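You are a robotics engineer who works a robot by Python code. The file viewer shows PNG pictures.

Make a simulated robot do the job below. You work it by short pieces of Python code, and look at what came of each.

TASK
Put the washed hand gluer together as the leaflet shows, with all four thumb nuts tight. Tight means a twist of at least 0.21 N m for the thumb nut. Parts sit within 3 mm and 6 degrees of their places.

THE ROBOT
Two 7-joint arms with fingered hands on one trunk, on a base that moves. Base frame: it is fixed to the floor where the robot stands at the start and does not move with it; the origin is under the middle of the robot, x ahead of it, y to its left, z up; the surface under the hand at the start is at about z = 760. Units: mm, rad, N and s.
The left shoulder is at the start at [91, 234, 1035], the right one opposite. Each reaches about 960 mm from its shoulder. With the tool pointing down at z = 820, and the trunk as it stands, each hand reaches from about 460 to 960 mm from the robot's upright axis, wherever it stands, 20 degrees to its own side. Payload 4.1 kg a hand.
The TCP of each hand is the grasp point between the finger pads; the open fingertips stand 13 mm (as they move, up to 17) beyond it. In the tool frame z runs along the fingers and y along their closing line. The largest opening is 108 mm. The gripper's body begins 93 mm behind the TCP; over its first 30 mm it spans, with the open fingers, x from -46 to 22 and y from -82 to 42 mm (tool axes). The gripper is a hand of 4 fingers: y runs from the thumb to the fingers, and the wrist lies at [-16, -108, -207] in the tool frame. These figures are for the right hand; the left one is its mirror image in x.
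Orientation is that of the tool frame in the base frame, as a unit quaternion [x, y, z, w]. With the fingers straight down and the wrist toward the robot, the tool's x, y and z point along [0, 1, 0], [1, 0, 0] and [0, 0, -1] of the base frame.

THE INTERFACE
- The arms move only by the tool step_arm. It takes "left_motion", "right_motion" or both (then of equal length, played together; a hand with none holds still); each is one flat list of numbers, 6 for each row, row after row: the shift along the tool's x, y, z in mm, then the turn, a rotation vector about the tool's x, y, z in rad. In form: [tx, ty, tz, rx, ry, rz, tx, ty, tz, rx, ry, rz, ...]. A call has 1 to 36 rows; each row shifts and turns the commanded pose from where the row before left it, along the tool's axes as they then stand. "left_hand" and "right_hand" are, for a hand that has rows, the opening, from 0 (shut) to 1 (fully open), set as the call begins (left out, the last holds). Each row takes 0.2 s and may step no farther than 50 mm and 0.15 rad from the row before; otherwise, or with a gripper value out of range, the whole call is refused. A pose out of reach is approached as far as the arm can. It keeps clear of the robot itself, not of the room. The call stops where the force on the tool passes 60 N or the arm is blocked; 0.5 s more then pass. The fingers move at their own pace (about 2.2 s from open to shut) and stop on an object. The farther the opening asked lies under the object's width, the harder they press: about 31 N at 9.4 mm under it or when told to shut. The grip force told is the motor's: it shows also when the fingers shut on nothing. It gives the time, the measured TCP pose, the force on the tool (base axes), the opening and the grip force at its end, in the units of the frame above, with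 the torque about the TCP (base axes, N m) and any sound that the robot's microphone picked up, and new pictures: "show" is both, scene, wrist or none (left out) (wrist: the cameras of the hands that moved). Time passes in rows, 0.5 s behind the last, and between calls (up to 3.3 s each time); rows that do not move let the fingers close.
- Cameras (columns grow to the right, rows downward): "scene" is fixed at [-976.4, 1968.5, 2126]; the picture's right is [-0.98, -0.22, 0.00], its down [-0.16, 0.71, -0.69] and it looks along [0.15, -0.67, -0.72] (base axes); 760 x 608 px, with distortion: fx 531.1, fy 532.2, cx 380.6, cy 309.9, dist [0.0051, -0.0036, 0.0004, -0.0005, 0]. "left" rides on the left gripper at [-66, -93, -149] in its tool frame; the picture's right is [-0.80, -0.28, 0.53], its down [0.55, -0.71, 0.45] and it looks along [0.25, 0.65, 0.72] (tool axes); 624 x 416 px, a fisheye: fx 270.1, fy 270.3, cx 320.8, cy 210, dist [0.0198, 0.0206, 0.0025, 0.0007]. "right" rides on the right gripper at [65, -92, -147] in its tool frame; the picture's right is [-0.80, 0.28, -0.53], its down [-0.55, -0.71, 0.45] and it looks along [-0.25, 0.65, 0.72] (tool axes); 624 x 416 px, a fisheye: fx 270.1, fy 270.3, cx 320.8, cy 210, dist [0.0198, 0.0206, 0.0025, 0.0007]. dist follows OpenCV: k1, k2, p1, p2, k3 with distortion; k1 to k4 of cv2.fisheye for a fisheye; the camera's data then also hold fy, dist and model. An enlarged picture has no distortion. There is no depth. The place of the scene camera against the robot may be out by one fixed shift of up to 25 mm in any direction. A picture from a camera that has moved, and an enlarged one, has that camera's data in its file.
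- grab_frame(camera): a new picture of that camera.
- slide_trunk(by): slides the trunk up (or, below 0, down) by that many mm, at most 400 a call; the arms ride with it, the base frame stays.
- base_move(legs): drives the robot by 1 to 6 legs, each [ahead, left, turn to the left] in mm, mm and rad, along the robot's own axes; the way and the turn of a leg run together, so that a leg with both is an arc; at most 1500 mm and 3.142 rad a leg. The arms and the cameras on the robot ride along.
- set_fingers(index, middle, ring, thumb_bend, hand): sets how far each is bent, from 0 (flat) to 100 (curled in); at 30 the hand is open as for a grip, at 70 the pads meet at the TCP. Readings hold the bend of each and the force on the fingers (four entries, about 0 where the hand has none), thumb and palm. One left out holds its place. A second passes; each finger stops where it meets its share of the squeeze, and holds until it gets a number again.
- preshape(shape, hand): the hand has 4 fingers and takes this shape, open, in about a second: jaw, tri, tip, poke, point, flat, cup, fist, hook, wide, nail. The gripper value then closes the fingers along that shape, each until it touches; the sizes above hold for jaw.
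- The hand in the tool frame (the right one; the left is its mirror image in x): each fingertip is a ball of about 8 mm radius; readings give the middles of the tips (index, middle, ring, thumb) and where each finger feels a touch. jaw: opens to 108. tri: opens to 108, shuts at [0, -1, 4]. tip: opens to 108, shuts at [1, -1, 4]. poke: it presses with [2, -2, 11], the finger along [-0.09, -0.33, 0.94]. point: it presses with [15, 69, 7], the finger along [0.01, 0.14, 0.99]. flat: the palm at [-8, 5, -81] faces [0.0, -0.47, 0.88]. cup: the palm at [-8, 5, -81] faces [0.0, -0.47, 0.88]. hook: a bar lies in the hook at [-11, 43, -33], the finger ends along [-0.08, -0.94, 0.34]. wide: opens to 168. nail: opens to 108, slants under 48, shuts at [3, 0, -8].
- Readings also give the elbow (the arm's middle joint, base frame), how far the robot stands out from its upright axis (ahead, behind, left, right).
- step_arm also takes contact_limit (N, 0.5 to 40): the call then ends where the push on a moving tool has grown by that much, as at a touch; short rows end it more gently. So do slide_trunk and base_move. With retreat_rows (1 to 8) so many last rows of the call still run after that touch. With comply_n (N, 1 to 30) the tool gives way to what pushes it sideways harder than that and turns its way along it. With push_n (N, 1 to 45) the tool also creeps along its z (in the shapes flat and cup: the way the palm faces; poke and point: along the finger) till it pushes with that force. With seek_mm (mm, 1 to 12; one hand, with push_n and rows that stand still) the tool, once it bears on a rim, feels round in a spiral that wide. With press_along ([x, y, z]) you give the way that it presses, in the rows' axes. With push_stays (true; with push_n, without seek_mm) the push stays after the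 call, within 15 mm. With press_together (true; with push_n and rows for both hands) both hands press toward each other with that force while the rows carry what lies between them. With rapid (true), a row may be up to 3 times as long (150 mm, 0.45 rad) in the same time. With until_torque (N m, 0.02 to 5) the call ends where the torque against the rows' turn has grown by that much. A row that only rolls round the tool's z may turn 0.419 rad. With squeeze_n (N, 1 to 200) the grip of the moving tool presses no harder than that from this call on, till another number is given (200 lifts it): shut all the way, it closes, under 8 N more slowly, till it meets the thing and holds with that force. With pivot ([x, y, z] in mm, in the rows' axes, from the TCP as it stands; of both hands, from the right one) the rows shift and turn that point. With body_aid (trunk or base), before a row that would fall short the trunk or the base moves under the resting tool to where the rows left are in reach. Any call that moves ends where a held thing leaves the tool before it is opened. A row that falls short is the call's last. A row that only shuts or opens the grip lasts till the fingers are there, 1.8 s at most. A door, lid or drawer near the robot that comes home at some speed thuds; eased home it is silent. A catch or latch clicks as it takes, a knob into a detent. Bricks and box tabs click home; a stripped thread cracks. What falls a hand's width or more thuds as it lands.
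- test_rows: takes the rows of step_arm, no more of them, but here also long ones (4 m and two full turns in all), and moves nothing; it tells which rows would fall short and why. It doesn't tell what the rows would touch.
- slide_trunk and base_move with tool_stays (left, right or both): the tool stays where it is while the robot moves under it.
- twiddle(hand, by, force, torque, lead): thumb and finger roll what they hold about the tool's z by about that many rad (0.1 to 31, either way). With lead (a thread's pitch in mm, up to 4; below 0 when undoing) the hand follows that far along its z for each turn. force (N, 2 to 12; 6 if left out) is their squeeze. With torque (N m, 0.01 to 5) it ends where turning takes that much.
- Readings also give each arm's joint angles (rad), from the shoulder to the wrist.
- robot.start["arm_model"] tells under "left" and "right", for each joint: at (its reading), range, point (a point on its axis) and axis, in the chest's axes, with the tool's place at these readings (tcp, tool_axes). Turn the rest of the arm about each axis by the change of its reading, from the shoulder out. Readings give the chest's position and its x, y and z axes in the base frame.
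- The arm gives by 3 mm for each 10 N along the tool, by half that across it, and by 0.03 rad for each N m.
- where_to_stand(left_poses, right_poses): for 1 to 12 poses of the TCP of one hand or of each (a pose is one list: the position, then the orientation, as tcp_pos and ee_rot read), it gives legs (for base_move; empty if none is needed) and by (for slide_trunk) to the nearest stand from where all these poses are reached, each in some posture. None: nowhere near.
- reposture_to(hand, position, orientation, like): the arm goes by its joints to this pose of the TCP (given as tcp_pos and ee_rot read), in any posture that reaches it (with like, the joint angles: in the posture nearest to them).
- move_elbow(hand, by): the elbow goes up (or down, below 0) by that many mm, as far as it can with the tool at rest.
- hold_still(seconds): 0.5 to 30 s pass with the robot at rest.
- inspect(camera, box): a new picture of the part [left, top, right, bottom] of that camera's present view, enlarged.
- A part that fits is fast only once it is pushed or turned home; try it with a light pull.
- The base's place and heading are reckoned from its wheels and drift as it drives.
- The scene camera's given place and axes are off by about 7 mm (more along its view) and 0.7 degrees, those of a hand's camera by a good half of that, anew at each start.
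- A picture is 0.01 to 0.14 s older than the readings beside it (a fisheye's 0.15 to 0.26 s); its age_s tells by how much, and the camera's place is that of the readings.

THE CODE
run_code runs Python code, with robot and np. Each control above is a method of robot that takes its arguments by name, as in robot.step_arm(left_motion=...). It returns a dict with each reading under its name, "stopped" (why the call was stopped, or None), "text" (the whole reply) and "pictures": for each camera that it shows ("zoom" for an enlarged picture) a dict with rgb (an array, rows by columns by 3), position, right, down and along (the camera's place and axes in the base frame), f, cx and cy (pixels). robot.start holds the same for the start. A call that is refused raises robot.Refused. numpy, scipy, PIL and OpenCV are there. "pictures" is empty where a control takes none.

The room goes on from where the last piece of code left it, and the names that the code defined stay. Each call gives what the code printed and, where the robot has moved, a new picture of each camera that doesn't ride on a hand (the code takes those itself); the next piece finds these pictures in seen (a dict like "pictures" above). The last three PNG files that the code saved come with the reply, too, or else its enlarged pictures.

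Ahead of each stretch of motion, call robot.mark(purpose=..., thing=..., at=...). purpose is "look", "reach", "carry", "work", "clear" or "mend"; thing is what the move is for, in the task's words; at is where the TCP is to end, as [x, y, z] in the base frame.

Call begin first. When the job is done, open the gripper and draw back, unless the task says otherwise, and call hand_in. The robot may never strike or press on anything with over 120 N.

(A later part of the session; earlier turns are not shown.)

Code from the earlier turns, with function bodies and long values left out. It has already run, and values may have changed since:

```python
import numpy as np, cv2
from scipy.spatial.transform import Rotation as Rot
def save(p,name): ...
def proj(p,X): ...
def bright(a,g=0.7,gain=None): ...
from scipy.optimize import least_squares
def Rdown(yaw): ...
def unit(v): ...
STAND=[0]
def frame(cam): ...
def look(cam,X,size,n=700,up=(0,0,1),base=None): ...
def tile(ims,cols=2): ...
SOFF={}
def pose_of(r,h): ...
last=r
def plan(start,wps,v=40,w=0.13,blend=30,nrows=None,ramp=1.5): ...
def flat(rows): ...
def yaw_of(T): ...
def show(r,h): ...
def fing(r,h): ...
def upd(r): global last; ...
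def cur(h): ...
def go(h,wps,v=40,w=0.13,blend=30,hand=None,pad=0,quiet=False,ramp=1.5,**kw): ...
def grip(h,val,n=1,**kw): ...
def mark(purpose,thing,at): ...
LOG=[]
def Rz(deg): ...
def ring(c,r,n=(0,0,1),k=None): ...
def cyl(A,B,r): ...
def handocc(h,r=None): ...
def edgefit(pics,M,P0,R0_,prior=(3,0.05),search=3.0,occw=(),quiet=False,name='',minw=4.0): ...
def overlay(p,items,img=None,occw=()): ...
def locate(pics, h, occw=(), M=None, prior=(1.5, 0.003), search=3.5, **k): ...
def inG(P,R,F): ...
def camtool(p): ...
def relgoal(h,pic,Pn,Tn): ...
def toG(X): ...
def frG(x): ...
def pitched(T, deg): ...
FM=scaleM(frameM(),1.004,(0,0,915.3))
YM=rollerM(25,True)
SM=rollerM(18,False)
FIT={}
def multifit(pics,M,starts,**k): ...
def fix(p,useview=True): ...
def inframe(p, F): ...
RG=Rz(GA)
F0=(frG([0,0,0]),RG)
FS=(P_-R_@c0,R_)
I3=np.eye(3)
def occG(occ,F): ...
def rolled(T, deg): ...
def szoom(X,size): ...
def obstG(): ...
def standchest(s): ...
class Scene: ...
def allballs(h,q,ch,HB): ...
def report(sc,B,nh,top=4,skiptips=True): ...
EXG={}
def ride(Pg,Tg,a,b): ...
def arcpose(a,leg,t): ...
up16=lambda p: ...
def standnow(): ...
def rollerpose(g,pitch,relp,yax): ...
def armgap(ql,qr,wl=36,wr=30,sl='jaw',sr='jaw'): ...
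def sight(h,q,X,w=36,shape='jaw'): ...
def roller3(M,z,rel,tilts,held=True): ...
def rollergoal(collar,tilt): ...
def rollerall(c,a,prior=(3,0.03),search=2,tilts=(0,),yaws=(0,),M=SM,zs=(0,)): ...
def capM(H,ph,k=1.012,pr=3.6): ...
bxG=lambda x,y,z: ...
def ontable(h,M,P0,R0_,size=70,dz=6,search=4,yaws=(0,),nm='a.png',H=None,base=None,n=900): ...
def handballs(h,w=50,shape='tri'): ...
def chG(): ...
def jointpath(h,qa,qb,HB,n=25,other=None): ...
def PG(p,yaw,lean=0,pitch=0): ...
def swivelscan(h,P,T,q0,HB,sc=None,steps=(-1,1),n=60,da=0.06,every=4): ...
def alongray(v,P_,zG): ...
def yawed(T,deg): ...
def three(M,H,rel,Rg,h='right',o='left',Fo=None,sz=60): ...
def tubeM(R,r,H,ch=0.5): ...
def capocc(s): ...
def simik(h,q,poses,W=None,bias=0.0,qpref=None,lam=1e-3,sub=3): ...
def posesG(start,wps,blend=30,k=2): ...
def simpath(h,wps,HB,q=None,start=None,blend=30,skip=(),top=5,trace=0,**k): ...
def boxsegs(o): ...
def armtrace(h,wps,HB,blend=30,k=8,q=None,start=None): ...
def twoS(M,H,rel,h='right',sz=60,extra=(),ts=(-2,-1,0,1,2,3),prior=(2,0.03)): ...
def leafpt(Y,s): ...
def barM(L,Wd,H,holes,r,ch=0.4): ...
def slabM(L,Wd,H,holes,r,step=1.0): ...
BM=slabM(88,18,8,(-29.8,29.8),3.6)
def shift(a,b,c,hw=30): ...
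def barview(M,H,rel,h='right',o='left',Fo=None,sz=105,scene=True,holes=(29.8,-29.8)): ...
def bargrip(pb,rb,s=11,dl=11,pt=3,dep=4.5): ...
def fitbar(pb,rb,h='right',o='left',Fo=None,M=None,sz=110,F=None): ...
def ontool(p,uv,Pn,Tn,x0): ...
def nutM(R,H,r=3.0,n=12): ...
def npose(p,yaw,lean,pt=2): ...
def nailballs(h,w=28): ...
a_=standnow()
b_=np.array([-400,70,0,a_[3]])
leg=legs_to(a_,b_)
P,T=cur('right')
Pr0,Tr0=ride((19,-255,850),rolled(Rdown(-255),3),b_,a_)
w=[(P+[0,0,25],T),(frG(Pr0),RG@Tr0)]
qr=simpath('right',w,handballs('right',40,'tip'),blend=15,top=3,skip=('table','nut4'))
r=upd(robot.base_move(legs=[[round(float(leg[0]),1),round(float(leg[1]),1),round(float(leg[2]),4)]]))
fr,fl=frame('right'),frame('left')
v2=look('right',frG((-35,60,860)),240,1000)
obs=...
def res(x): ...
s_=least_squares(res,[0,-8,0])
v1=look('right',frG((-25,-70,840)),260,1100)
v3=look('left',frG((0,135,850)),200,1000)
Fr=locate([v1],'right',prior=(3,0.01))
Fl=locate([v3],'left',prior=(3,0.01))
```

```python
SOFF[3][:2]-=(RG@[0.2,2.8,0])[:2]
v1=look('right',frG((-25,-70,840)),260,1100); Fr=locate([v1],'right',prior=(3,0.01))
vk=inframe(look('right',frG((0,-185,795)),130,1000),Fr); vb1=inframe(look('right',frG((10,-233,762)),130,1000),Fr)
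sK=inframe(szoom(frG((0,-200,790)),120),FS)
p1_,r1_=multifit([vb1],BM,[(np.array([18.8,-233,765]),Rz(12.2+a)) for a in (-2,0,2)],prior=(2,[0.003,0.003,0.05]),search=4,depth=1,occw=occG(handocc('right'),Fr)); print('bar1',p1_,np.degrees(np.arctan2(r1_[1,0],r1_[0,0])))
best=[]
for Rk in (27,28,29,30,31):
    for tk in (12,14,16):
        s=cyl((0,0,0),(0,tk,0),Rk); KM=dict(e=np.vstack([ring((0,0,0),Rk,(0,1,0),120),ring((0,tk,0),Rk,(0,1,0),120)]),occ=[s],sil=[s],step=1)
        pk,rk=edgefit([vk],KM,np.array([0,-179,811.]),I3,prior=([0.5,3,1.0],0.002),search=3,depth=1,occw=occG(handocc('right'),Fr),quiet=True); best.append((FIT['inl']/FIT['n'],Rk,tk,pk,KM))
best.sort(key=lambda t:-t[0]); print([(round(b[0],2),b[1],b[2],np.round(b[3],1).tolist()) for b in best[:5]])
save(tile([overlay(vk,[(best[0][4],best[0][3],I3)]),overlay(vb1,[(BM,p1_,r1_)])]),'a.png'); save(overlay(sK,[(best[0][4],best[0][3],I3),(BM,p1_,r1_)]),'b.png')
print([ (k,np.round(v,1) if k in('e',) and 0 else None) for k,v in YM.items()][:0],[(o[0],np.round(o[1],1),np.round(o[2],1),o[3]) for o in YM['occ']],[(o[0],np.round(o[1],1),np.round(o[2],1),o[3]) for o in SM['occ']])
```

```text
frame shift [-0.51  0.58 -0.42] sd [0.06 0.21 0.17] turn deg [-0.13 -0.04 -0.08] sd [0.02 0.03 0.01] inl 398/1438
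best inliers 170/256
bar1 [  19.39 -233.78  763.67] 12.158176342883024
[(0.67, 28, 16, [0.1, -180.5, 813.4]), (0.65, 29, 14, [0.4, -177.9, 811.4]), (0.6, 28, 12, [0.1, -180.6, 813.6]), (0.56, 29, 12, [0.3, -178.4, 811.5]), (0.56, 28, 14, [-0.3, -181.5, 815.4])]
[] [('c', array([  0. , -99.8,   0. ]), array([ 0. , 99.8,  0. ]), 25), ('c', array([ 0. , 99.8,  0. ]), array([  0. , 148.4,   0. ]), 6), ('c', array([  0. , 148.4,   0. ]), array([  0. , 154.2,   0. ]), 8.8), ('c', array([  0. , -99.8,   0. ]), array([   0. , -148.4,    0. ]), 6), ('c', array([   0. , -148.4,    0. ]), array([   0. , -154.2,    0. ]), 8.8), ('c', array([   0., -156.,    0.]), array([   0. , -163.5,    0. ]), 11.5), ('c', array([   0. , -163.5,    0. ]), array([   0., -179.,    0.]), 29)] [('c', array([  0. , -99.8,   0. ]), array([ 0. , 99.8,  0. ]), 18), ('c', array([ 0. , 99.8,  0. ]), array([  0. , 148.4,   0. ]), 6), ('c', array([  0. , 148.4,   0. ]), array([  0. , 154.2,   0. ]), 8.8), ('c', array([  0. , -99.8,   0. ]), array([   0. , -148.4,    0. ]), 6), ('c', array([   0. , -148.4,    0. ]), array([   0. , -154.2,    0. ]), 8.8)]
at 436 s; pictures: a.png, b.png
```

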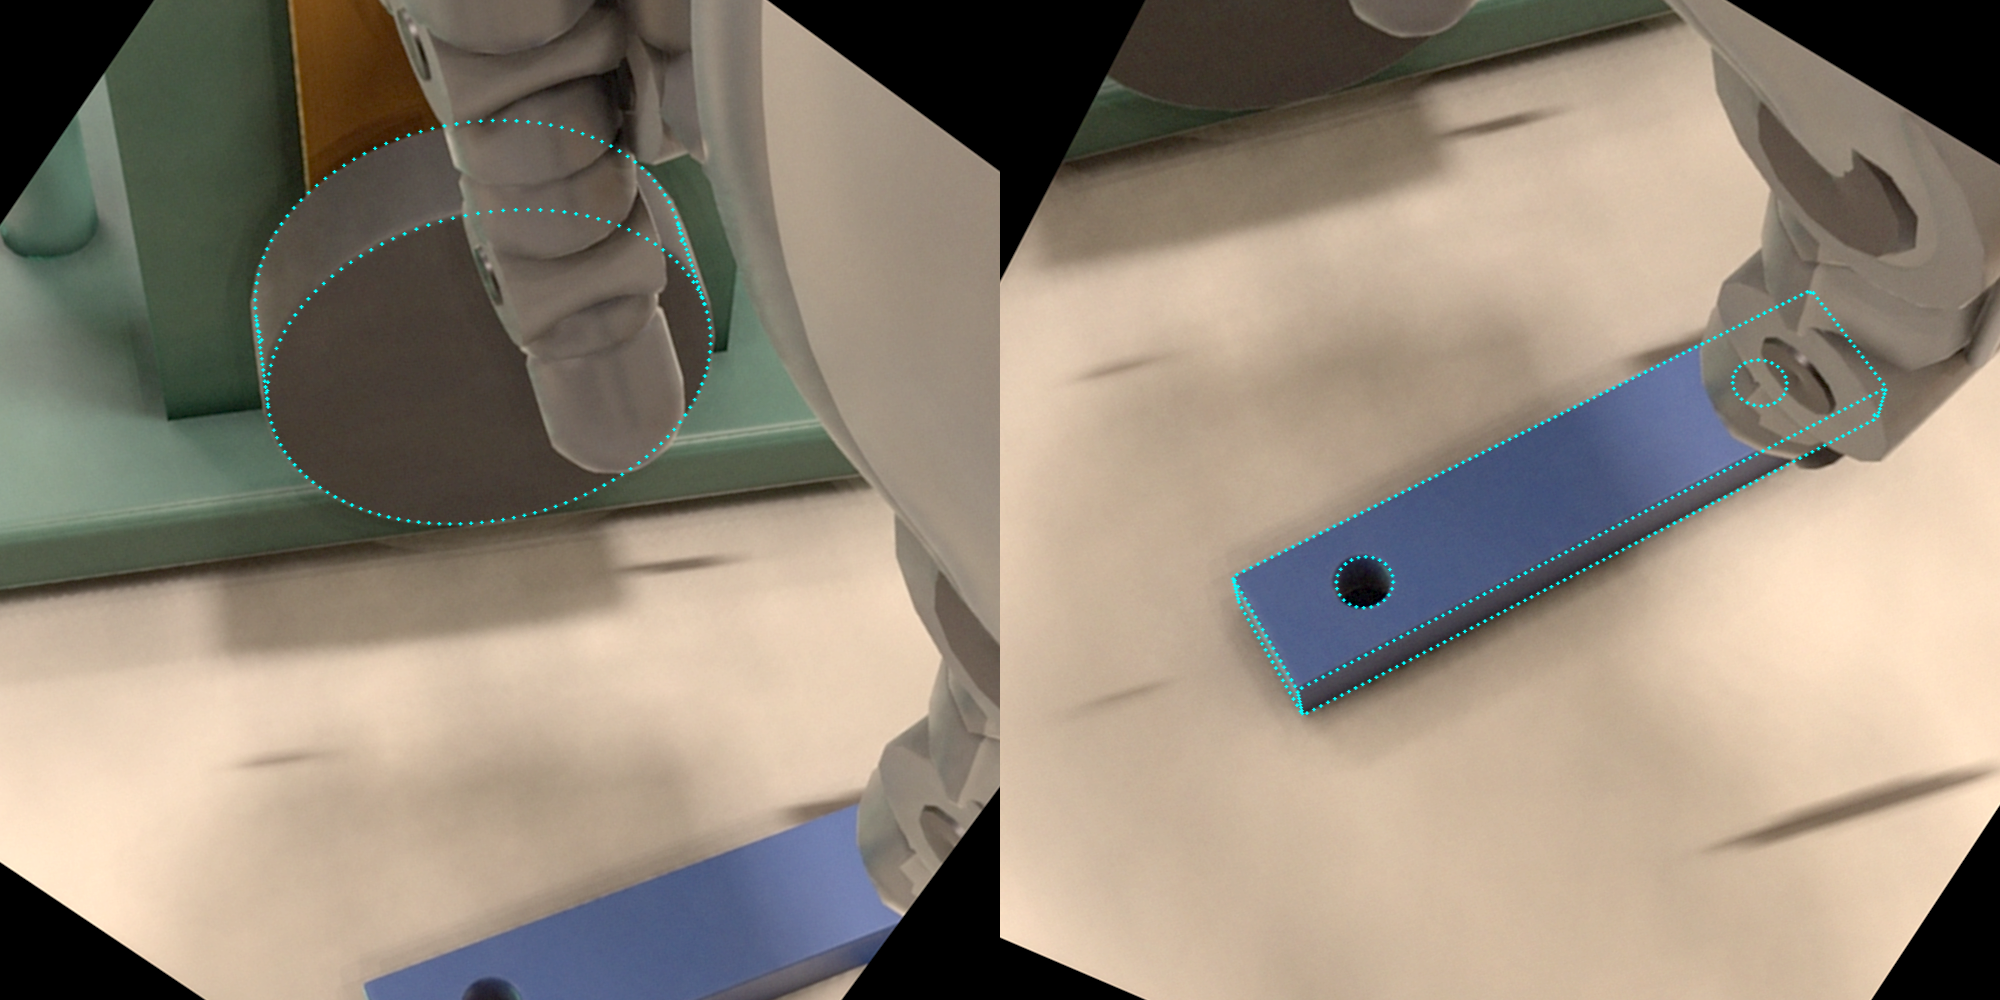

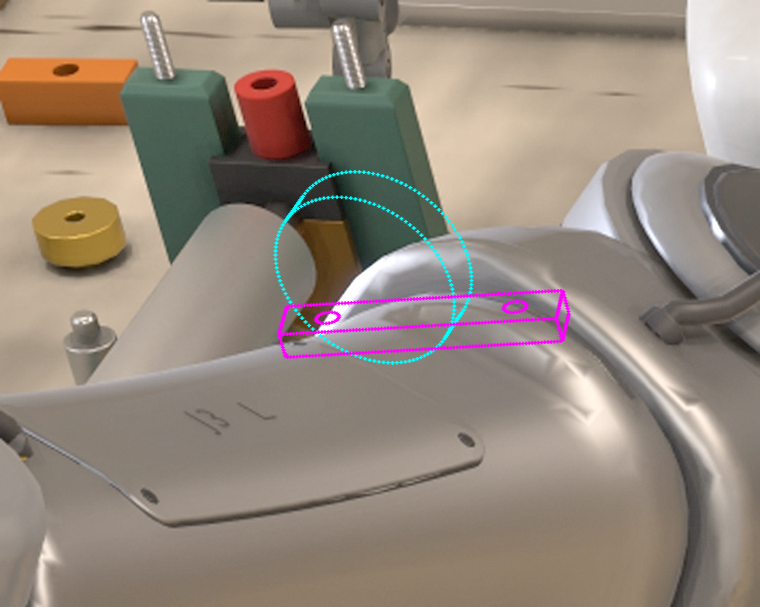

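```python
import inspect as _i
fr=frame('right'); save(cv2.resize(bright(fr),None,fx=1.7,fy=1.7),'a.png')
sz_=szoom(frG([60,0,800]),1100); save(bright(sz_),'b.png')
fl=frame('left'); save(cv2.resize(bright(fl),None,fx=1.5,fy=1.5),'c.png')
show(last,'right'); fing(last,'right'); show(last,'left'); fing(last,'left')
print(EXG.keys())
```

```text
t 436.2 right P [ 458.6 -277.6  855.4] yaw 111.88 z-axis [0.046, 0.025, -0.999] w 41.1 grip 0.1 F [-0.5, 0.8, 0.3] M [0.03, 0.01, 0.0] | stopped: None
   tips [[1.0, 29.2, 4.3], [-9.4, -4.9, -50.5], [-26.8, -6.9, -60.1], [-1.5, -29.3, 3.6]] ff [0.1, 0.0, 0.1, 0.0, 0.1, 0.0] bend [53.0, 93.0, 95.0, 55.0] q [1.845, 1.735, -2.145, 1.995, -0.651, 1.065, 1.403]
t 436.2 left P [ 477.7  409.6 1057.8] yaw 1.99 z-axis [0.006, -0.003, -1.0] w 36.1 grip 0.0 F [-0.1, 0.6, 0.4] M [-0.01, -0.05, 0.01] | stopped: None
   tips [[-8.6, 23.9, 4.1], [9.7, 25.2, 3.8], [27.4, 24.3, -0.3], [2.8, -24.5, 2.7]] ff [0.1, 0.0, 0.0, 0.0, 0.0, 0.1] bend [57.0, 57.0, 57.0, 56.0] q [2.285, 1.765, -1.874, 1.906, -1.382, 1.196, -2.653]
dict_keys(['steel', 'orangeR', 'plateR', 'orangeL', 'barL', 'nut4', 'nuta', 'nutb', 'plateL', 'bar1'])
at 436 s; pictures: a.png, b.png, c.png
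```

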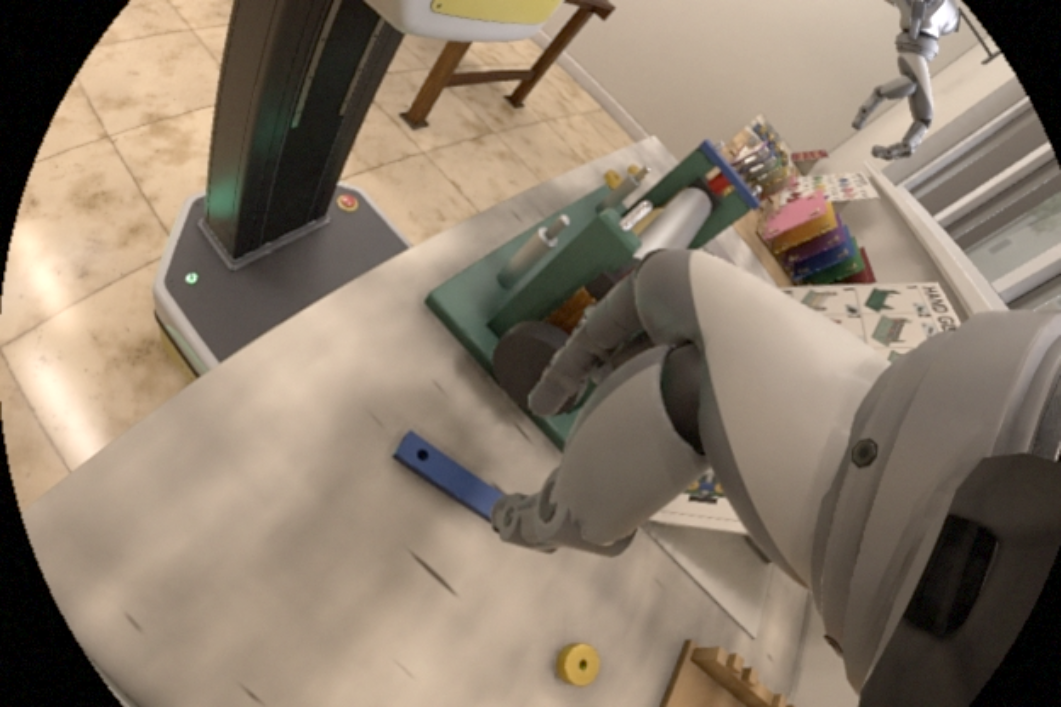

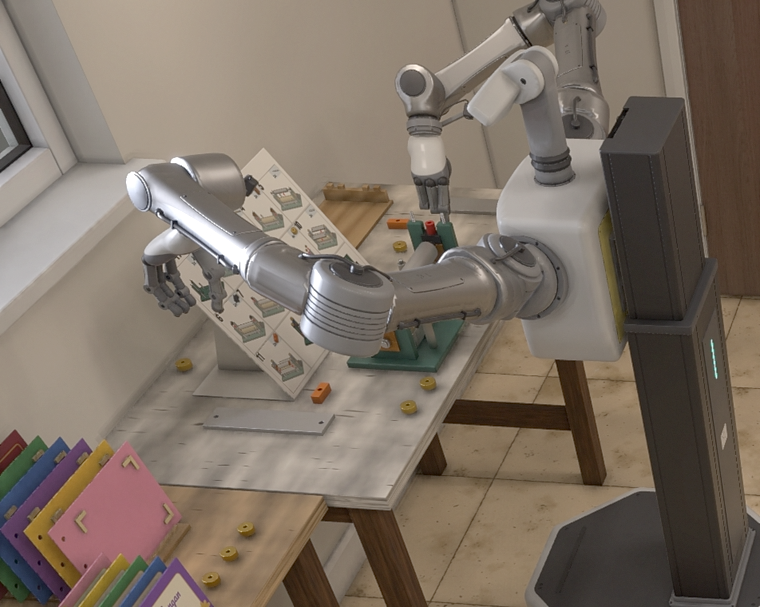

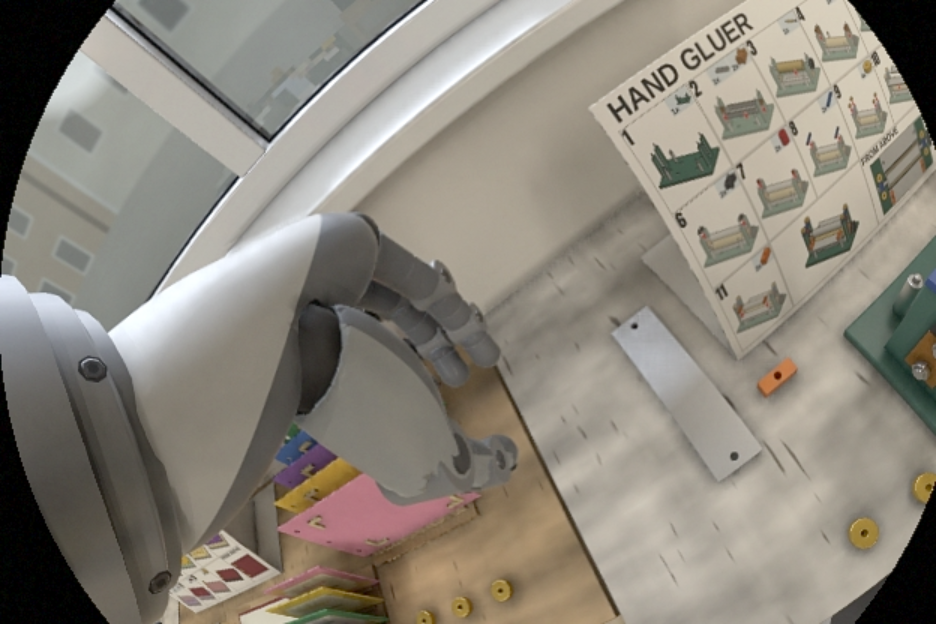

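```python
print(len(LOG))
for i,r in list(enumerate(LOG))[-42:]:
    s=''
    for h in ('left','right'):
        P,T=pose_of(r,h); g=toG(P)
        s+=' %s %s y%.0f w%.1f g%.1f Fz%.1f'%(h[0],np.round(g,0).astype(int).tolist(),yaw_of(RG.T@T),r[h+'_width'],r[h+'_finger_force'],r[h+'_wrist_force'][2])
    print(i,'%.0f'%r['t'],s,(r['stopped'] or '')[:25])
print(BM if len(str(BM))<300 else type(BM))
```

```text
178
136 333  l [-103, 291, 1054] y25 w36.1 g0.1 Fz0.3 r [-2, -148, 904] y-98 w11.5 g7.7 Fz0.1 
137 334  l [-103, 291, 1054] y25 w36.1 g0.0 Fz-0.2 r [4, -149, 902] y-98 w11.6 g7.7 Fz0.2 
138 336  l [-103, 291, 1054] y25 w36.1 g0.0 Fz0.5 r [1, -149, 891] y-98 w11.7 g8.0 Fz1.9 
139 338  l [-103, 291, 1054] y25 w36.1 g0.1 Fz-0.3 r [1, -150, 891] y-98 w28.6 g0.1 Fz0.0 
140 342  l [-104, 291, 1053] y25 w36.1 g0.0 Fz0.1 r [183, -476, 825] y-15 w28.4 g0.1 Fz-0.2 
141 342  l [-104, 290, 1054] y25 w36.1 g0.0 Fz0.1 r [183, -476, 825] y-15 w101.6 g0.0 Fz0.0 
142 344  l [-104, 290, 1054] y25 w36.1 g0.1 Fz-0.4 r [179, -481, 776] y-15 w35.4 g0.1 Fz1.1 
143 346  l [-104, 291, 1053] y25 w36.1 g0.0 Fz0.1 r [181, -483, 769] y-15 w36.1 g0.0 Fz0.1 stopped in row 5 (right h
144 349  l [-104, 291, 1053] y25 w36.1 g0.0 Fz-0.6 r [180, -483, 769] y-15 w18.1 g10.0 Fz2.2 
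145 351  l [-104, 291, 1053] y25 w36.1 g0.1 Fz-0.5 r [181, -482, 782] y-15 w6.3 g7.1 Fz-0.5 stopped in row 5 (right h
146 352  l [-104, 291, 1054] y25 w36.1 g0.0 Fz-0.6 r [182, -482, 791] y-16 w4.9 g0.0 Fz-0.2 
147 353  l [-104, 290, 1054] y25 w36.1 g0.2 Fz1.1 r [181, -482, 791] y-16 w100.9 g0.0 Fz0.6 
148 356  l [-104, 291, 1053] y25 w36.1 g0.0 Fz0.3 r [181, -482, 783] y-17 w30.1 g0.0 Fz0.9 
149 357  l [-104, 290, 1053] y25 w36.1 g0.0 Fz0.0 r [181, -483, 761] y-17 w30.1 g0.1 Fz-0.2 
150 359  l [-104, 291, 1053] y25 w36.1 g0.1 Fz0.2 r [180, -483, 755] y-17 w28.8 g0.0 Fz1.2 stopped in row 5 (right h
151 362  l [-104, 291, 1053] y25 w36.1 g0.1 Fz-0.8 r [180, -482, 756] y-17 w15.1 g6.4 Fz2.7 
152 363  l [-104, 290, 1054] y25 w36.1 g0.0 Fz0.1 r [181, -482, 771] y-17 w14.7 g5.8 Fz-0.9 
153 365  l [-104, 290, 1054] y25 w36.1 g0.1 Fz-0.5 r [180, -482, 770] y-17 w13.9 g6.1 Fz-1.5 
154 367  l [-104, 290, 1054] y25 w36.1 g0.0 Fz-0.7 r [180, -482, 770] y-17 w14.0 g5.9 Fz-1.5 
155 373  l [-104, 290, 1054] y25 w36.1 g0.1 Fz0.3 r [-3, 120, 927] y89 w0.1 g2.4 Fz0.1 stopped in row 29 (right 
156 374  l [-104, 290, 1054] y25 w36.1 g0.1 Fz0.7 r [-3, 121, 927] y90 w0.1 g6.3 Fz0.2 
157 375  l [-104, 290, 1054] y25 w36.1 g0.1 Fz-0.8 r [-3, 120, 927] y90 w100.2 g0.0 Fz-0.5 
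158 378  l [-104, 290, 1054] y25 w36.1 g0.1 Fz-0.7 r [109, 119, 797] y63 w30.6 g0.1 Fz-0.2 
159 380  l [-104, 290, 1054] y25 w36.1 g0.1 Fz1.2 r [104, 118, 771] y63 w30.6 g0.0 Fz0.2 
160 383  l [-104, 290, 1054] y25 w36.1 g0.1 Fz-0.2 r [104, 118, 771] y63 w14.2 g15.1 Fz-0.9 
161 384  l [-104, 290, 1054] y25 w36.1 g0.0 Fz-0.6 r [105, 118, 797] y63 w12.7 g12.5 Fz-1.1 
162 388  l [-104, 290, 1054] y25 w36.1 g0.1 Fz0.5 r [10, 125, 927] y89 w13.6 g11.4 Fz-1.0 
163 391  l [-104, 290, 1054] y25 w36.1 g0.0 Fz-0.2 r [9, 124, 905] y89 w13.4 g12.2 Fz-0.3 
164 393  l [-104, 290, 1054] y25 w36.1 g0.0 Fz0.0 r [8, 124, 905] y89 w32.3 g0.0 Fz0.1 
165 400  l [-102, 290, 1053] y25 w36.1 g0.1 Fz-0.3 r [174, -326, 927] y164 w32.4 g0.0 Fz-0.7 
166 402  l [-102, 290, 1053] y25 w36.1 g0.1 Fz-0.3 r [341, -244, 855] y117 w32.4 g0.2 Fz-0.2 
167 403  l [-102, 290, 1053] y25 w36.1 g0.1 Fz-0.3 r [341, -243, 855] y117 w101.8 g0.0 Fz0.3 
168 408  l [-102, 290, 1053] y25 w36.1 g0.1 Fz0.5 r [342, -243, 855] y117 w101.8 g0.0 Fz-0.6 
169 413  l [-102, 291, 1053] y25 w36.1 g0.0 Fz0.2 r [384, -55, 790] y115 w38.4 g0.1 Fz0.1 
170 418  l [-103, 290, 1053] y25 w36.1 g0.1 Fz-0.5 r [385, 34, 790] y117 w38.4 g0.0 Fz-0.8 
171 420  l [-103, 291, 1053] y25 w36.1 g0.1 Fz0.5 r [387, 37, 768] y117 w38.4 g0.0 Fz-0.2 
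172 422  l [-103, 290, 1053] y25 w36.1 g0.1 Fz0.8 r [387, 37, 768] y117 w23.0 g10.7 Fz2.9 
173 428  l [-102, 291, 1053] y25 w36.1 g0.0 Fz0.3 r [147, -284, 772] y160 w22.1 g4.3 Fz0.3 
174 430  l [-102, 291, 1053] y25 w36.1 g0.0 Fz-0.9 r [148, -284, 769] y160 w21.1 g5.3 Fz-0.1 stopped in row 5 (right h
175 432  l [-102, 291, 1053] y25 w36.1 g0.0 Fz-0.7 r [148, -284, 769] y160 w40.3 g0.1 Fz1.0 
176 434  l [-102, 291, 1053] y25 w36.1 g0.1 Fz0.6 r [152, -349, 851] y135 w41.1 g0.1 Fz0.7 
177 436  l [105, 438, 1053] y-4 w36.1 g0.0 Fz0.4 r [13, -243, 851] y106 w41.1 g0.1 Fz0.3 
<class 'dict'>
at 436 s; pictures: none, as the robot has not moved
```

```python
h='right'
print(EXG['bar1'], EXG['barL'])
Pb0=Fr[0]+Fr[1]@np.array([19.4,-233.8,764.5]); Rb0=Fr[1]@Rz(np.radians(12.2))
print(np.round(Fr[0]-F0[0],2), np.round(Rot.from_matrix(F0[1].T@Fr[1]).as_rotvec(degrees=True),2))
v,Pb1,Rb1=ontable(h,BM,Pb0,Rb0,size=120,dz=3,search=3)
p,r_=inG(Pb1,Rb1,Fr); print('G',p,np.degrees(np.arctan2(r_[1,0],r_[0,0])))
Pc,Tc=camtool(v); pt,rt=inG(Pc,Tc,Fr); print('tool G',pt,yaw_of(rt),rt[:,2])
for w in (108,80,60):
    B=handballs(h,w,'tip'); B[:,:3]=pt+B[:,:3]@rt.T; print(w,report(Scene(),B,len(B)))
pts=np.vstack([e[0] if isinstance(e,tuple) else e for e in BM['edges']]) if 'edges' in BM else None
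print(BM.keys(), None if pts is None else (pts.min(0),pts.max(0)))
```

```text
(array([  18.8, -233. ,  761. ]), array([[ 0.98, -0.21,  0.  ],
       [ 0.21,  0.98,  0.  ],
       [ 0.  ,  0.  ,  1.  ]]), array([44.,  9.,  4.])) (array([  0.  , 134.8 , 899.25]), array([[1., 0., 0.],
       [0., 1., 0.],
       [0., 0., 1.]]), array([44.  ,  9.  ,  4.25]))
[ 0.42 -1.37 -1.01] [-0.14 -0.03 -0.08]
best inliers 78/284
found [ 463.94 -268.14  767.86] G [  19.4 -234.5  763.3] shift [ 0.48 -1.06 -0.73] yaw 7.01 in tool [-2.13  6.97 88.12] pic-read [ 1.7 -0.   0.3]
G [  19.76 -234.9   763.77] 0.9512650325222034
tool G [  15.17 -244.19  851.58] 105.75921245662221 [ 0.05  0.02 -1.  ]
108 [(0.4, 'knob', 0), (32.9, 'post-1-1', 3), (36.9, 'post+1-1', 3), (42.9, 'stud-1-1', 6)]
80 [(11.6, 'knob', 0), (41.8, 'post-1-1', 6), (44.9, 'post+1-1', 3), (48.7, 'stud-1-1', 6)]
60 [(20.8, 'knob', 1), (45.9, 'post-1-1', 6), (50.7, 'post+1-1', 6), (52.8, 'stud-1-1', 6)]
dict_keys(['e', 'occ', 'sil', 'step']) None
at 436 s; pictures: a.png
```

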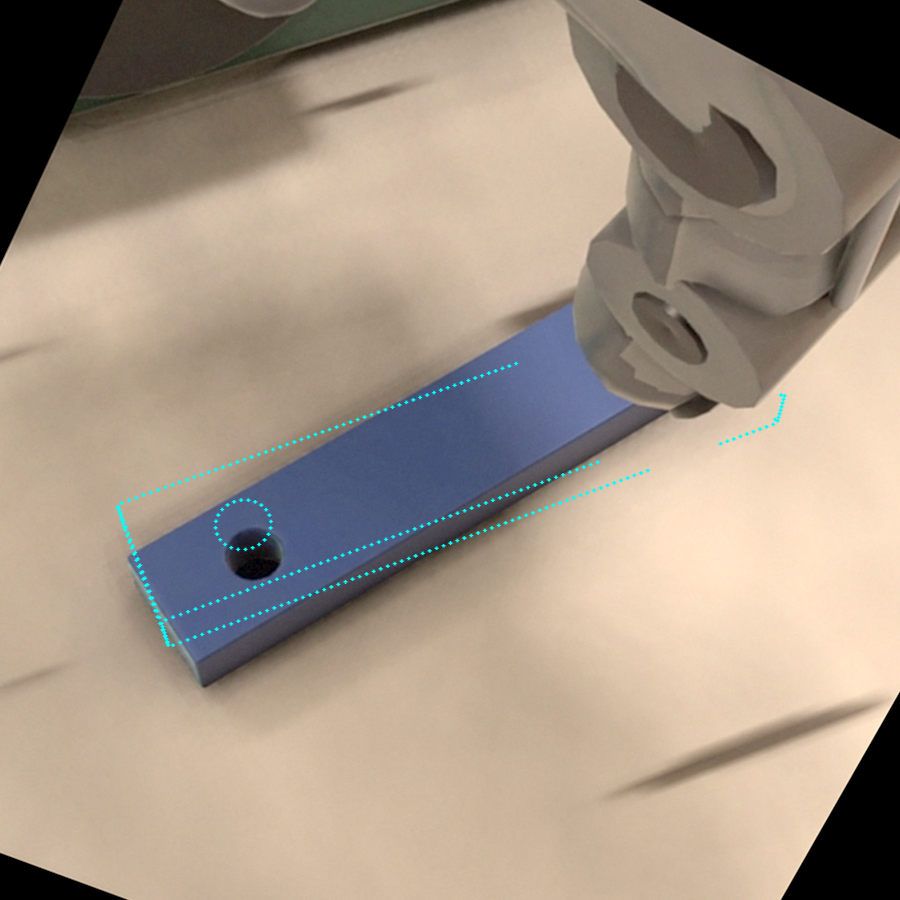

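```python
Rb0=Fr[1]@Rz(12.2)
v,Pb1,Rb1=ontable(h,BM,Pb0,Rb0,size=120,dz=3,search=3)
p,r_=inG(Pb1,Rb1,Fr); print('G',p,np.degrees(np.arctan2(r_[1,0],r_[0,0])))
print(BM['occ'])
```

```text
best inliers 154/257
found [ 463.41 -266.95  767.54] G [  19.  -233.2  763. ] shift [-0.06  0.14 -1.05] yaw 18.26 in tool [-2.07  8.28 88.45] pic-read [ 1.7 -0.   0.3]
G [  19.36 -233.65  763.45] 12.198801291559072
[('b', array([-44.,  -9.,  -8.]), array([44.,  9.,  0.]))]
at 436 s; pictures: a.png
```

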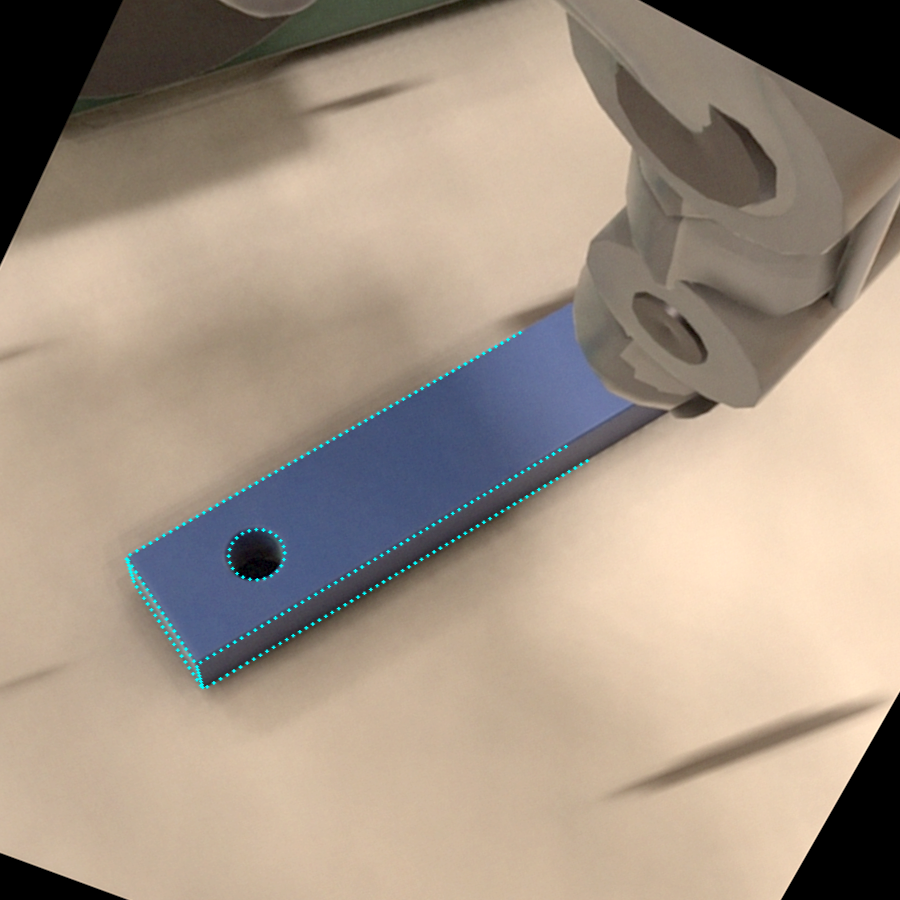

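```python
def poseF(h,pic,F,p,T):
    # goal for the TCP given in G as this picture sees the frame
    return relgoal(h,pic,F[0]+F[1]@np.array(p,float),F[1]@T)
pb,rb=p.copy(),r_.copy()
Tg=pitched(Rdown(102.2),2.5)
pin=np.array([pb[0],pb[1],757.0])
def nailgoal(dz,dy=0): return pin+[0,0,dz]-Tg@[2.0,0,0]+Tg@[0,dy,0]
for w,dy in ((27,-2),(28,-2.5),(28,-3.5)):
    B=nailballs(h,w); B[:,:3]=nailgoal(0,dy)+B[:,:3]@Tg.T; print(w,dy,report(Scene(('bar1',)),B,len(B)))
g1=poseF(h,v,Fr,nailgoal(103,-10),Tg)
mark('reach','second blue bar',poseF(h,v,Fr,nailgoal(0,-2.5),Tg)[0])
g2=poseF(h,v,Fr,nailgoal(26,-7),Tg)
r=go(h,[g1],v=20,ramp=1)
r=upd(robot.preshape(shape='nail',hand=h)); show(r,h)
r=grip(h,0.25,1) if False else r
```

```text
27 -2 [(-0.5, 'table', 34), (1.5, 'knob', 6), (29.9, 'base', 4), (39.6, 'post+1-1', 6)]
28 -2.5 [(-0.6, 'table', 34), (1.8, 'knob', 6), (30.1, 'base', 4), (39.8, 'post+1-1', 6)]
28 -3.5 [(-0.6, 'table', 34), (2.8, 'knob', 6), (31.0, 'base', 4), (40.8, 'post+1-1', 6)]
t 437.1 right P [ 468.  -274.5  863.1] yaw 108.25 z-axis [-0.016, 0.04, -0.999] w 41.1 grip 0.0 F [0.7, 0.1, 0.1] M [-0.02, 0.04, -0.03] | stopped: None
   > right joints allow a turn about the tool's z of: [1.047, -4.887]
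   rows 2 err [ 1.33  1.07 -0.26] [ 1.3  1.3 -1.1]
t 438.0 right P [ 467.7 -274.9  863.2] yaw 108.14 z-axis [-0.016, 0.038, -0.999] w 101.6 grip 0.1 F [0.6, -0.1, 0.0] M [0.01, 0.01, -0.01] | stopped: None
at 438 s; pictures: scene
```

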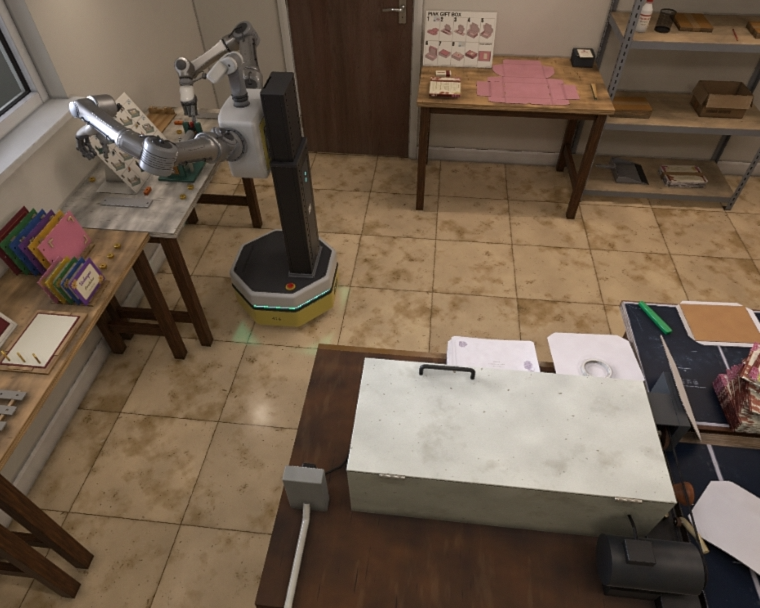

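```python
P,T=cur(h)
rows=plan((P,T),[g2],v=14,ramp=6)
print(len(rows),np.round(np.cumsum(rows[:,2]),0))
rows=np.vstack([rows,np.zeros((1,6))])
r=upd(robot.step_arm(right_motion=flat(rows),right_hand=0.26)); show(r,h); fing(r,h)
v,Pb1,Rb1=ontable(h,BM,Pb1,Rb1,size=110,dz=3,search=3)
vw=look(h,Fr[0]+Fr[1]@np.array([0,-170,800.]),150,900); save(bright(vw),'b.png')
```

```text
12 [ 1.  4. 10. 17. 27. 38. 50. 60. 67. 72. 76. 77.]
t 440.7 right P [ 464.4 -275.2  787.2] yaw 108.14 z-axis [-0.016, 0.038, -0.999] w 27.6 grip 0.1 F [0.9, 0.1, 0.4] M [0.01, 0.0, -0.01] | stopped: None
   > right joints allow a turn about the tool's z of: [0.873, -4.887]
   tips [[1.1, 21.3, -7.9], [-9.7, -3.3, -51.0], [-26.8, -6.9, -60.1], [0.4, -22.1, -9.2]] ff [0.0, 0.0, 0.0, 0.0, 0.0, 0.0] bend [69.0, 93.0, 95.0, 30.0] q [1.67, 1.642, -2.162, 1.957, -0.59, 0.925, 1.325]
best inliers 196/235
found [ 460.12 -266.15  763.64] G [  15.8 -232.1  759.1] shift [-3.29  0.8  -3.9 ] yaw 18.25 in tool [ 1.51  7.47 24.79] pic-read [-0.1  1.5  0.9]
at 441 s; pictures: scene, a.png, b.png
```

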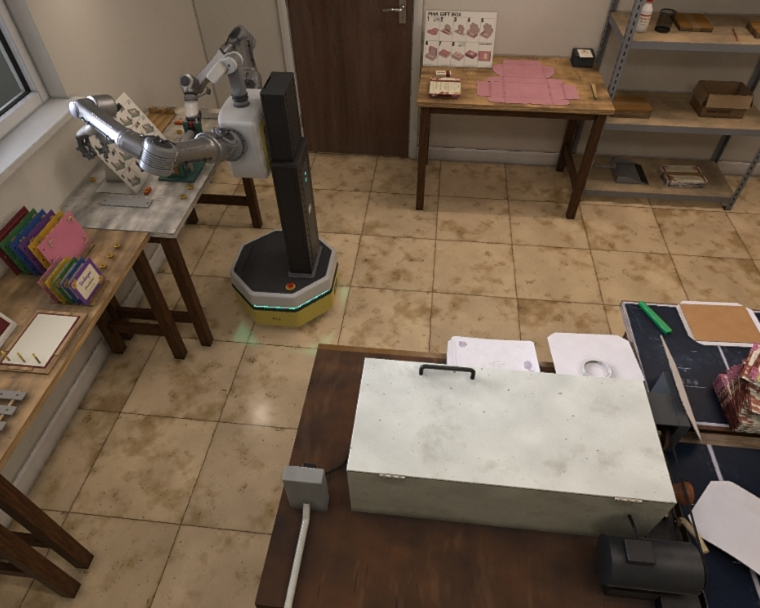

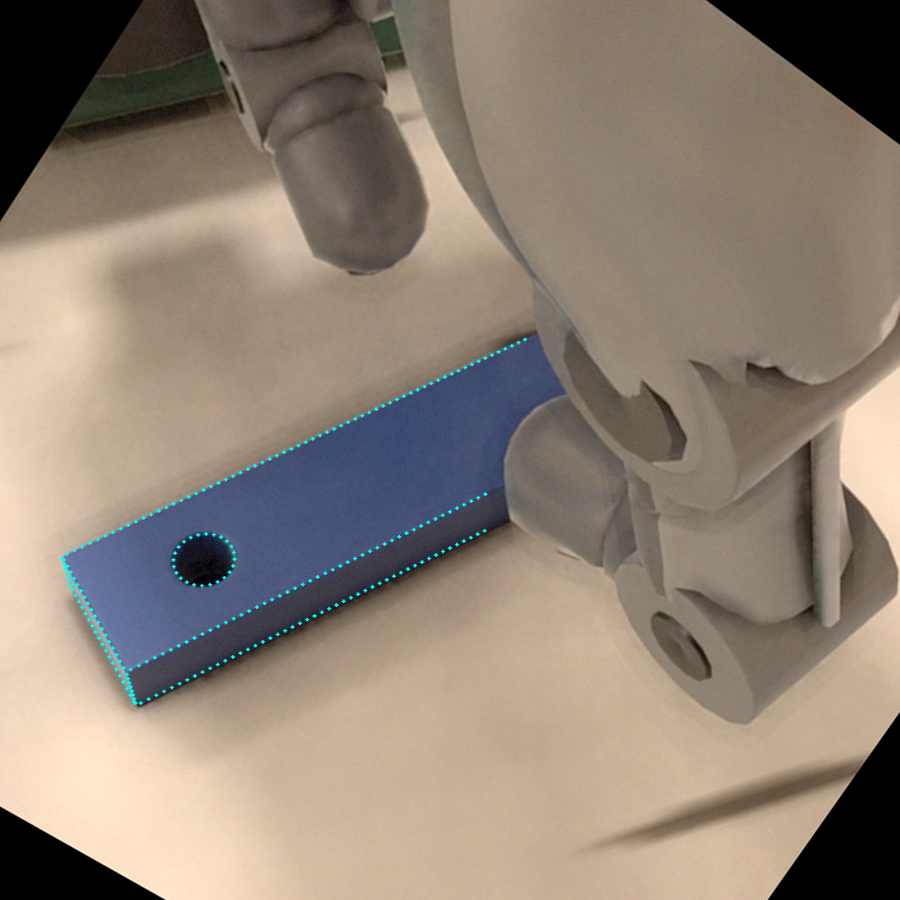

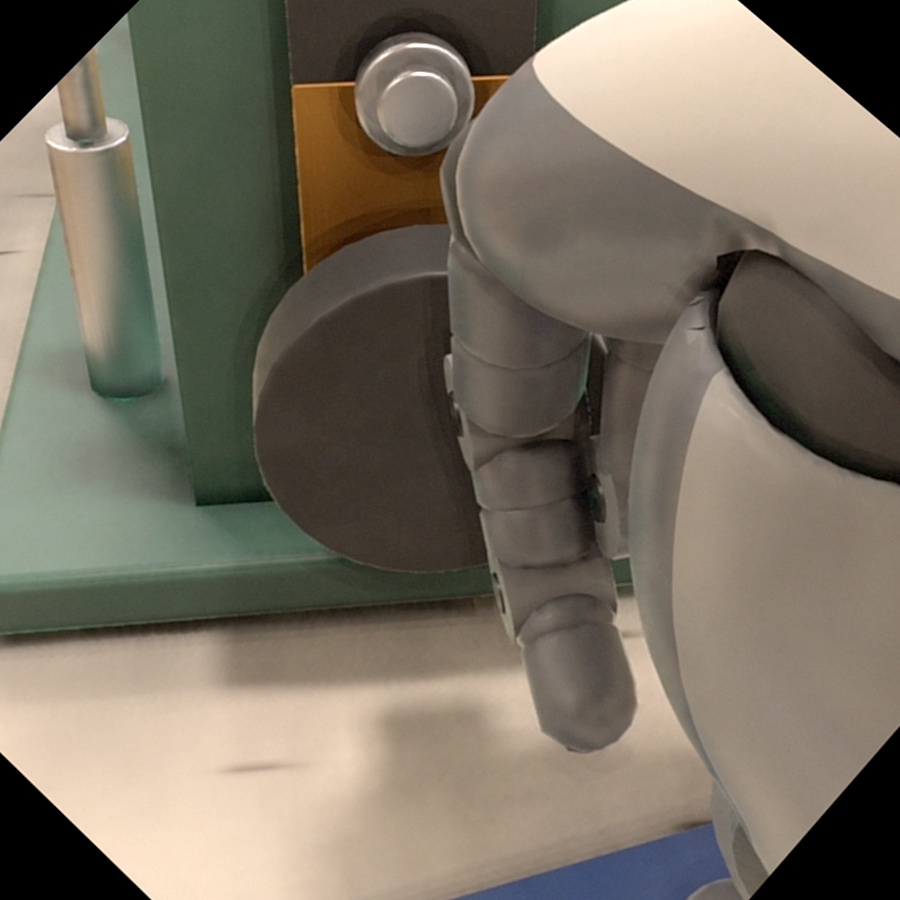

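```python
Pc,Tc=camtool(v)
for zg in (764,765,766):
    Pa=alongray(v,Pb1,zg); print(zg,np.round(Tc.T@(Pa-Pc),2))
for i in (150,151,152,153,154): print(LOG[i]['right_fingertips'],LOG[i]['right_finger forces'],LOG[i].get('right_touch'),np.round(pose_of(LOG[i],'right')[0],1))
F_=locate([vw,v],h); print(np.round(F_[0]-F0[0],2))
for zg in (763.5,765):
    d=unit(Pb1-v['position']); 
    p_,r_=inG(Pb1,Rb1,F_); dG=F_[1].T@d; p2=p_+dG*(zg-p_[2])/dG[2]; print(zg,np.round(p_,1),np.round(p2,1),np.round(Tc.T@(F_[0]+F_[1]@p2-Pc),2))
print('tool in G',inG(Pc,Tc,F_)[0])
```

```text
764 [ 3.25  4.61 19.78]
765 [ 3.61  4.03 18.76]
766 [ 3.96  3.44 17.73]
[[0.7, 22.4, -6.9], [-10.3, -3.4, -49.4], [-27.2, -8.6, -60.3], [0.1, -23.5, -8.9]] [1.4, 0.0, 0.0, 0.0, 0.0, 0.0] [[5.1, 20.3, 1.4], None, None, None] [ 650.3 -497.7  760. ]
[[3.6, 14.1, -7.3], [-8.7, -3.3, -62.6], [-26.9, -4.4, -70.7], [1.2, -14.8, -9.2]] [8.1, 0.0, 0.0, 0.1, 5.8, 0.0] [[4.2, 10.1, -5.9], None, None, [1.5, -9.0, -8.3]] [ 650.  -497.4  760.3]
[[2.9, 14.7, -7.6], [-8.7, -3.3, -62.6], [-26.9, -4.4, -70.7], [1.2, -14.8, -9.2]] [5.0, 0.0, 0.0, 0.0, 4.8, 0.0] [[2.1, 9.1, -7.8], None, None, [0.9, -8.8, -7.8]] [ 650.7 -496.5  775.2]
[[2.9, 14.7, -7.6], [-8.3, -1.3, -63.8], [-26.9, -4.4, -70.7], [1.2, -14.8, -9.2]] [4.8, 0.1, 0.0, 0.1, 4.7, 0.0] [[2.0, 9.1, -8.0], None, None, [0.3, -8.6, -8.0]] [ 650.6 -496.7  775. ]
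[[2.9, 14.7, -7.6], [-8.3, -1.3, -63.8], [-26.9, -4.4, -70.7], [1.2, -14.8, -9.2]] [4.9, 0.0, 0.1, 0.0, 4.7, 0.0] [[2.0, 8.9, -7.7], None, None, [0.8, -8.9, -7.5]] [ 650.6 -496.7  775. ]
frame shift [-2.14 -5.83 -0.85] sd [0.21 0.32 0.57] turn deg [-0.03  0.01 -0.01] sd [0.21 0.1  0.08] inl 154/528
[-2.19 -6.19 -0.96]
763.5 [  18.5 -226.5  760. ] [  17.8 -228.9  763.5] [ 2.77  5.4  21.17]
765 [  18.5 -226.5  760. ] [  17.5 -230.   765. ] [ 3.3   4.53 19.64]
tool in G [  21.88 -234.49  784.42]
at 441 s; pictures: none, as the robot has not moved
```

```python
HBn=nailballs(h,16)
print(np.round(rolled(Rdown(68),13)[:,2],2))
def barpose(c,head,slope,zt=-7.7,pitch=2.5,x=1.7):
    # c: centre of the bar's top face (G); the +axis end lower by slope; returns TCP pose in G
    Rb_=Rz(head)@Rot.from_euler('y',slope,degrees=True).as_matrix()
    T_=pitched(np.stack([-Rb_[:,0],Rb_[:,1],-Rb_[:,2]],1),pitch)
    return np.array(c,float)-T_@[x,0,zt],T_
def W_(pg): return frG(pg[0]),RG@pg[1]
s0=W_(barpose([19.4,-233.7,765],12.2,0))
wl=[W_(barpose([20,-235,784],12.2,0)),W_(barpose([88,-222,785],-6,2)),W_(barpose([100,-157.5,781],-22,11)),W_(barpose([100,-157.5,775],-22,13))]
q=simpath(h,wl,HBn,start=s0,blend=[8,45,4],skip=('bar1',),top=7)
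armtrace(h,wl,HBn,blend=[8,45,4],start=s0,k=10)
pe=barpose([100,-157.5,775],-22,13,zt=-11.5)
B=nailballs(h,28); B[:,:3]=pe[0]+B[:,:3]@pe[1].T; print(report(Scene(('bar1',)),B,len(B),6))
wu=[W_(barpose([92,-165,830],-22,8,zt=-11.5)),W_(barpose([75,-165,930],-8,0,zt=-11.5)),W_(barpose([0,-134.8,930],0,0,zt=-11.5)),W_(barpose([0,-134.8,906],0,0,zt=-11.5))]
simpath(h,wu,HBn,q=q,start=W_(pe),blend=[30,30,5],skip=('bar1',),top=7)
```

```text
[ 0.21 -0.08 -0.97]
clear [(-1.1, 'knob', 6, [38, -231, 777]), (0.1, 'table', 34, [21, -233, 757]), (6.8, 'leaflet', 25, [100, -157, 767]), (9.8, 'base', 34, [100, -157, 767]), (26.9, 'foot', 3, [100, -157, 767]), (32.3, 'post+1-1', 6, [58, -228, 777]), (42.6, 'pin+1-1', 3, [100, -158, 772])] margin 0.36 err 0.0 [ 1.67  1.39 -2.2   1.89 -0.36  0.56  1.84]
[  21 -233  757] [ 1.61  1.59 -2.17  1.95 -0.57  0.85  1.28] arm [(116.4, 'plateR'), (145.7, 'orangeR')] hand [(-1.3, 'bar1', 0), (1.8, 'knob', 6), (31.6, 'base', 4)]
[  21 -234  765] [ 1.63  1.6  -2.17  1.95 -0.57  0.87  1.3 ] arm [(123.5, 'plateR'), (150.9, 'orangeR')] hand [(2.2, 'bar1', 0), (2.3, 'knob', 6), (35.2, 'base', 4)]
[  23 -234  773] [ 1.65  1.6  -2.16  1.95 -0.57  0.89  1.31] arm [(131.5, 'plateR'), (156.2, 'orangeR')] hand [(2.7, 'knob', 6), (9.5, 'bar1', 0), (38.2, 'base', 3)]
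[  31 -233  776] [ 1.65  1.6  -2.16  1.94 -0.56  0.87  1.34] arm [(134.2, 'plateR'), (156.2, 'orangeR')] hand [(0.7, 'knob', 6), (12.5, 'bar1', 0), (37.9, 'post+1-1', 6)]
[  49 -229  777] [ 1.65  1.58 -2.16  1.91 -0.52  0.83  1.4 ] arm [(134.0, 'plateR'), (151.0, 'orangeR')] hand [(5.5, 'knob', 6), (12.6, 'bar1', 0), (33.6, 'post+1-1', 6)]
[  80 -217  777] [ 1.66  1.53 -2.17  1.88 -0.48  0.73  1.53] arm [(135.1, 'plateR'), (142.6, 'orangeR')] hand [(16.1, 'bar1', 34), (24.1, 'base', 3), (37.7, 'post+1-1', 6)]
[  96 -186  775] [ 1.68  1.46 -2.19  1.89 -0.42  0.62  1.71] arm [(131.1, 'orangeR'), (137.8, 'plateR')] hand [(14.0, 'base', 0), (21.9, 'bar1', 37), (24.6, 'leaflet', 25)]
[  99 -166  774] [ 1.69  1.42 -2.2   1.9  -0.4   0.56  1.81] arm [(127.4, 'orangeR'), (130.1, 'nut4')] hand [(12.7, 'base', 0), (14.0, 'leaflet', 25), (25.3, 'bar1', 37)]
[ 100 -158  772] [ 1.69  1.41 -2.21  1.91 -0.38  0.54  1.85] arm [(125.3, 'orangeR'), (125.3, 'nut4')] hand [(10.6, 'leaflet', 25), (12.1, 'base', 34), (28.1, 'bar1', 37)]
[ 100 -157  770] [ 1.68  1.4  -2.2   1.9  -0.37  0.55  1.84] arm [(120.9, 'orangeR'), (121.2, 'nut4')] hand [(8.5, 'leaflet', 25), (10.4, 'base', 34), (27.3, 'bar1', 37)]
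[ 100 -157  767] [ 1.67  1.39 -2.2   1.89 -0.36  0.56  1.84] arm [(117.7, 'orangeR'), (118.5, 'nut4')] hand [(7.0, 'leaflet', 25), (9.8, 'base', 34), (26.4, 'bar1', 37)]
[ 100 -157  767] [ 1.67  1.39 -2.2   1.89 -0.36  0.56  1.84] arm [(117.2, 'orangeR'), (118.0, 'nut4')] hand [(6.8, 'leaflet', 25), (9.8, 'base', 34), (26.3, 'bar1', 37)]
[(5.6, 'leaflet', 25), (6.0, 'table', 34), (13.0, 'base', 34), (23.4, 'foot', 3), (42.0, 'pin+1-1', 3), (51.8, 'knob', 37)]
clear [(3.7, 'stud+1-1', 0, [34, -148, 919]), (5.6, 'leaflet', 25, [99, -157, 763]), (6.2, 'table', 34, [99, -157, 763]), (8.7, 'base', 34, [99, -157, 763]), (10.0, 'post+1-1', 34, [2, -134, 895]), (11.1, 'post-1-1', 34, [2, -134, 895]), (21.9, 'stud-1-1', 34, [2, -134, 908])] margin 0.31 err 0.0 [ 2.05  1.62 -2.21  2.19 -0.64  0.76  1.9 ]
at 441 s; pictures: none, as the robot has not moved
```

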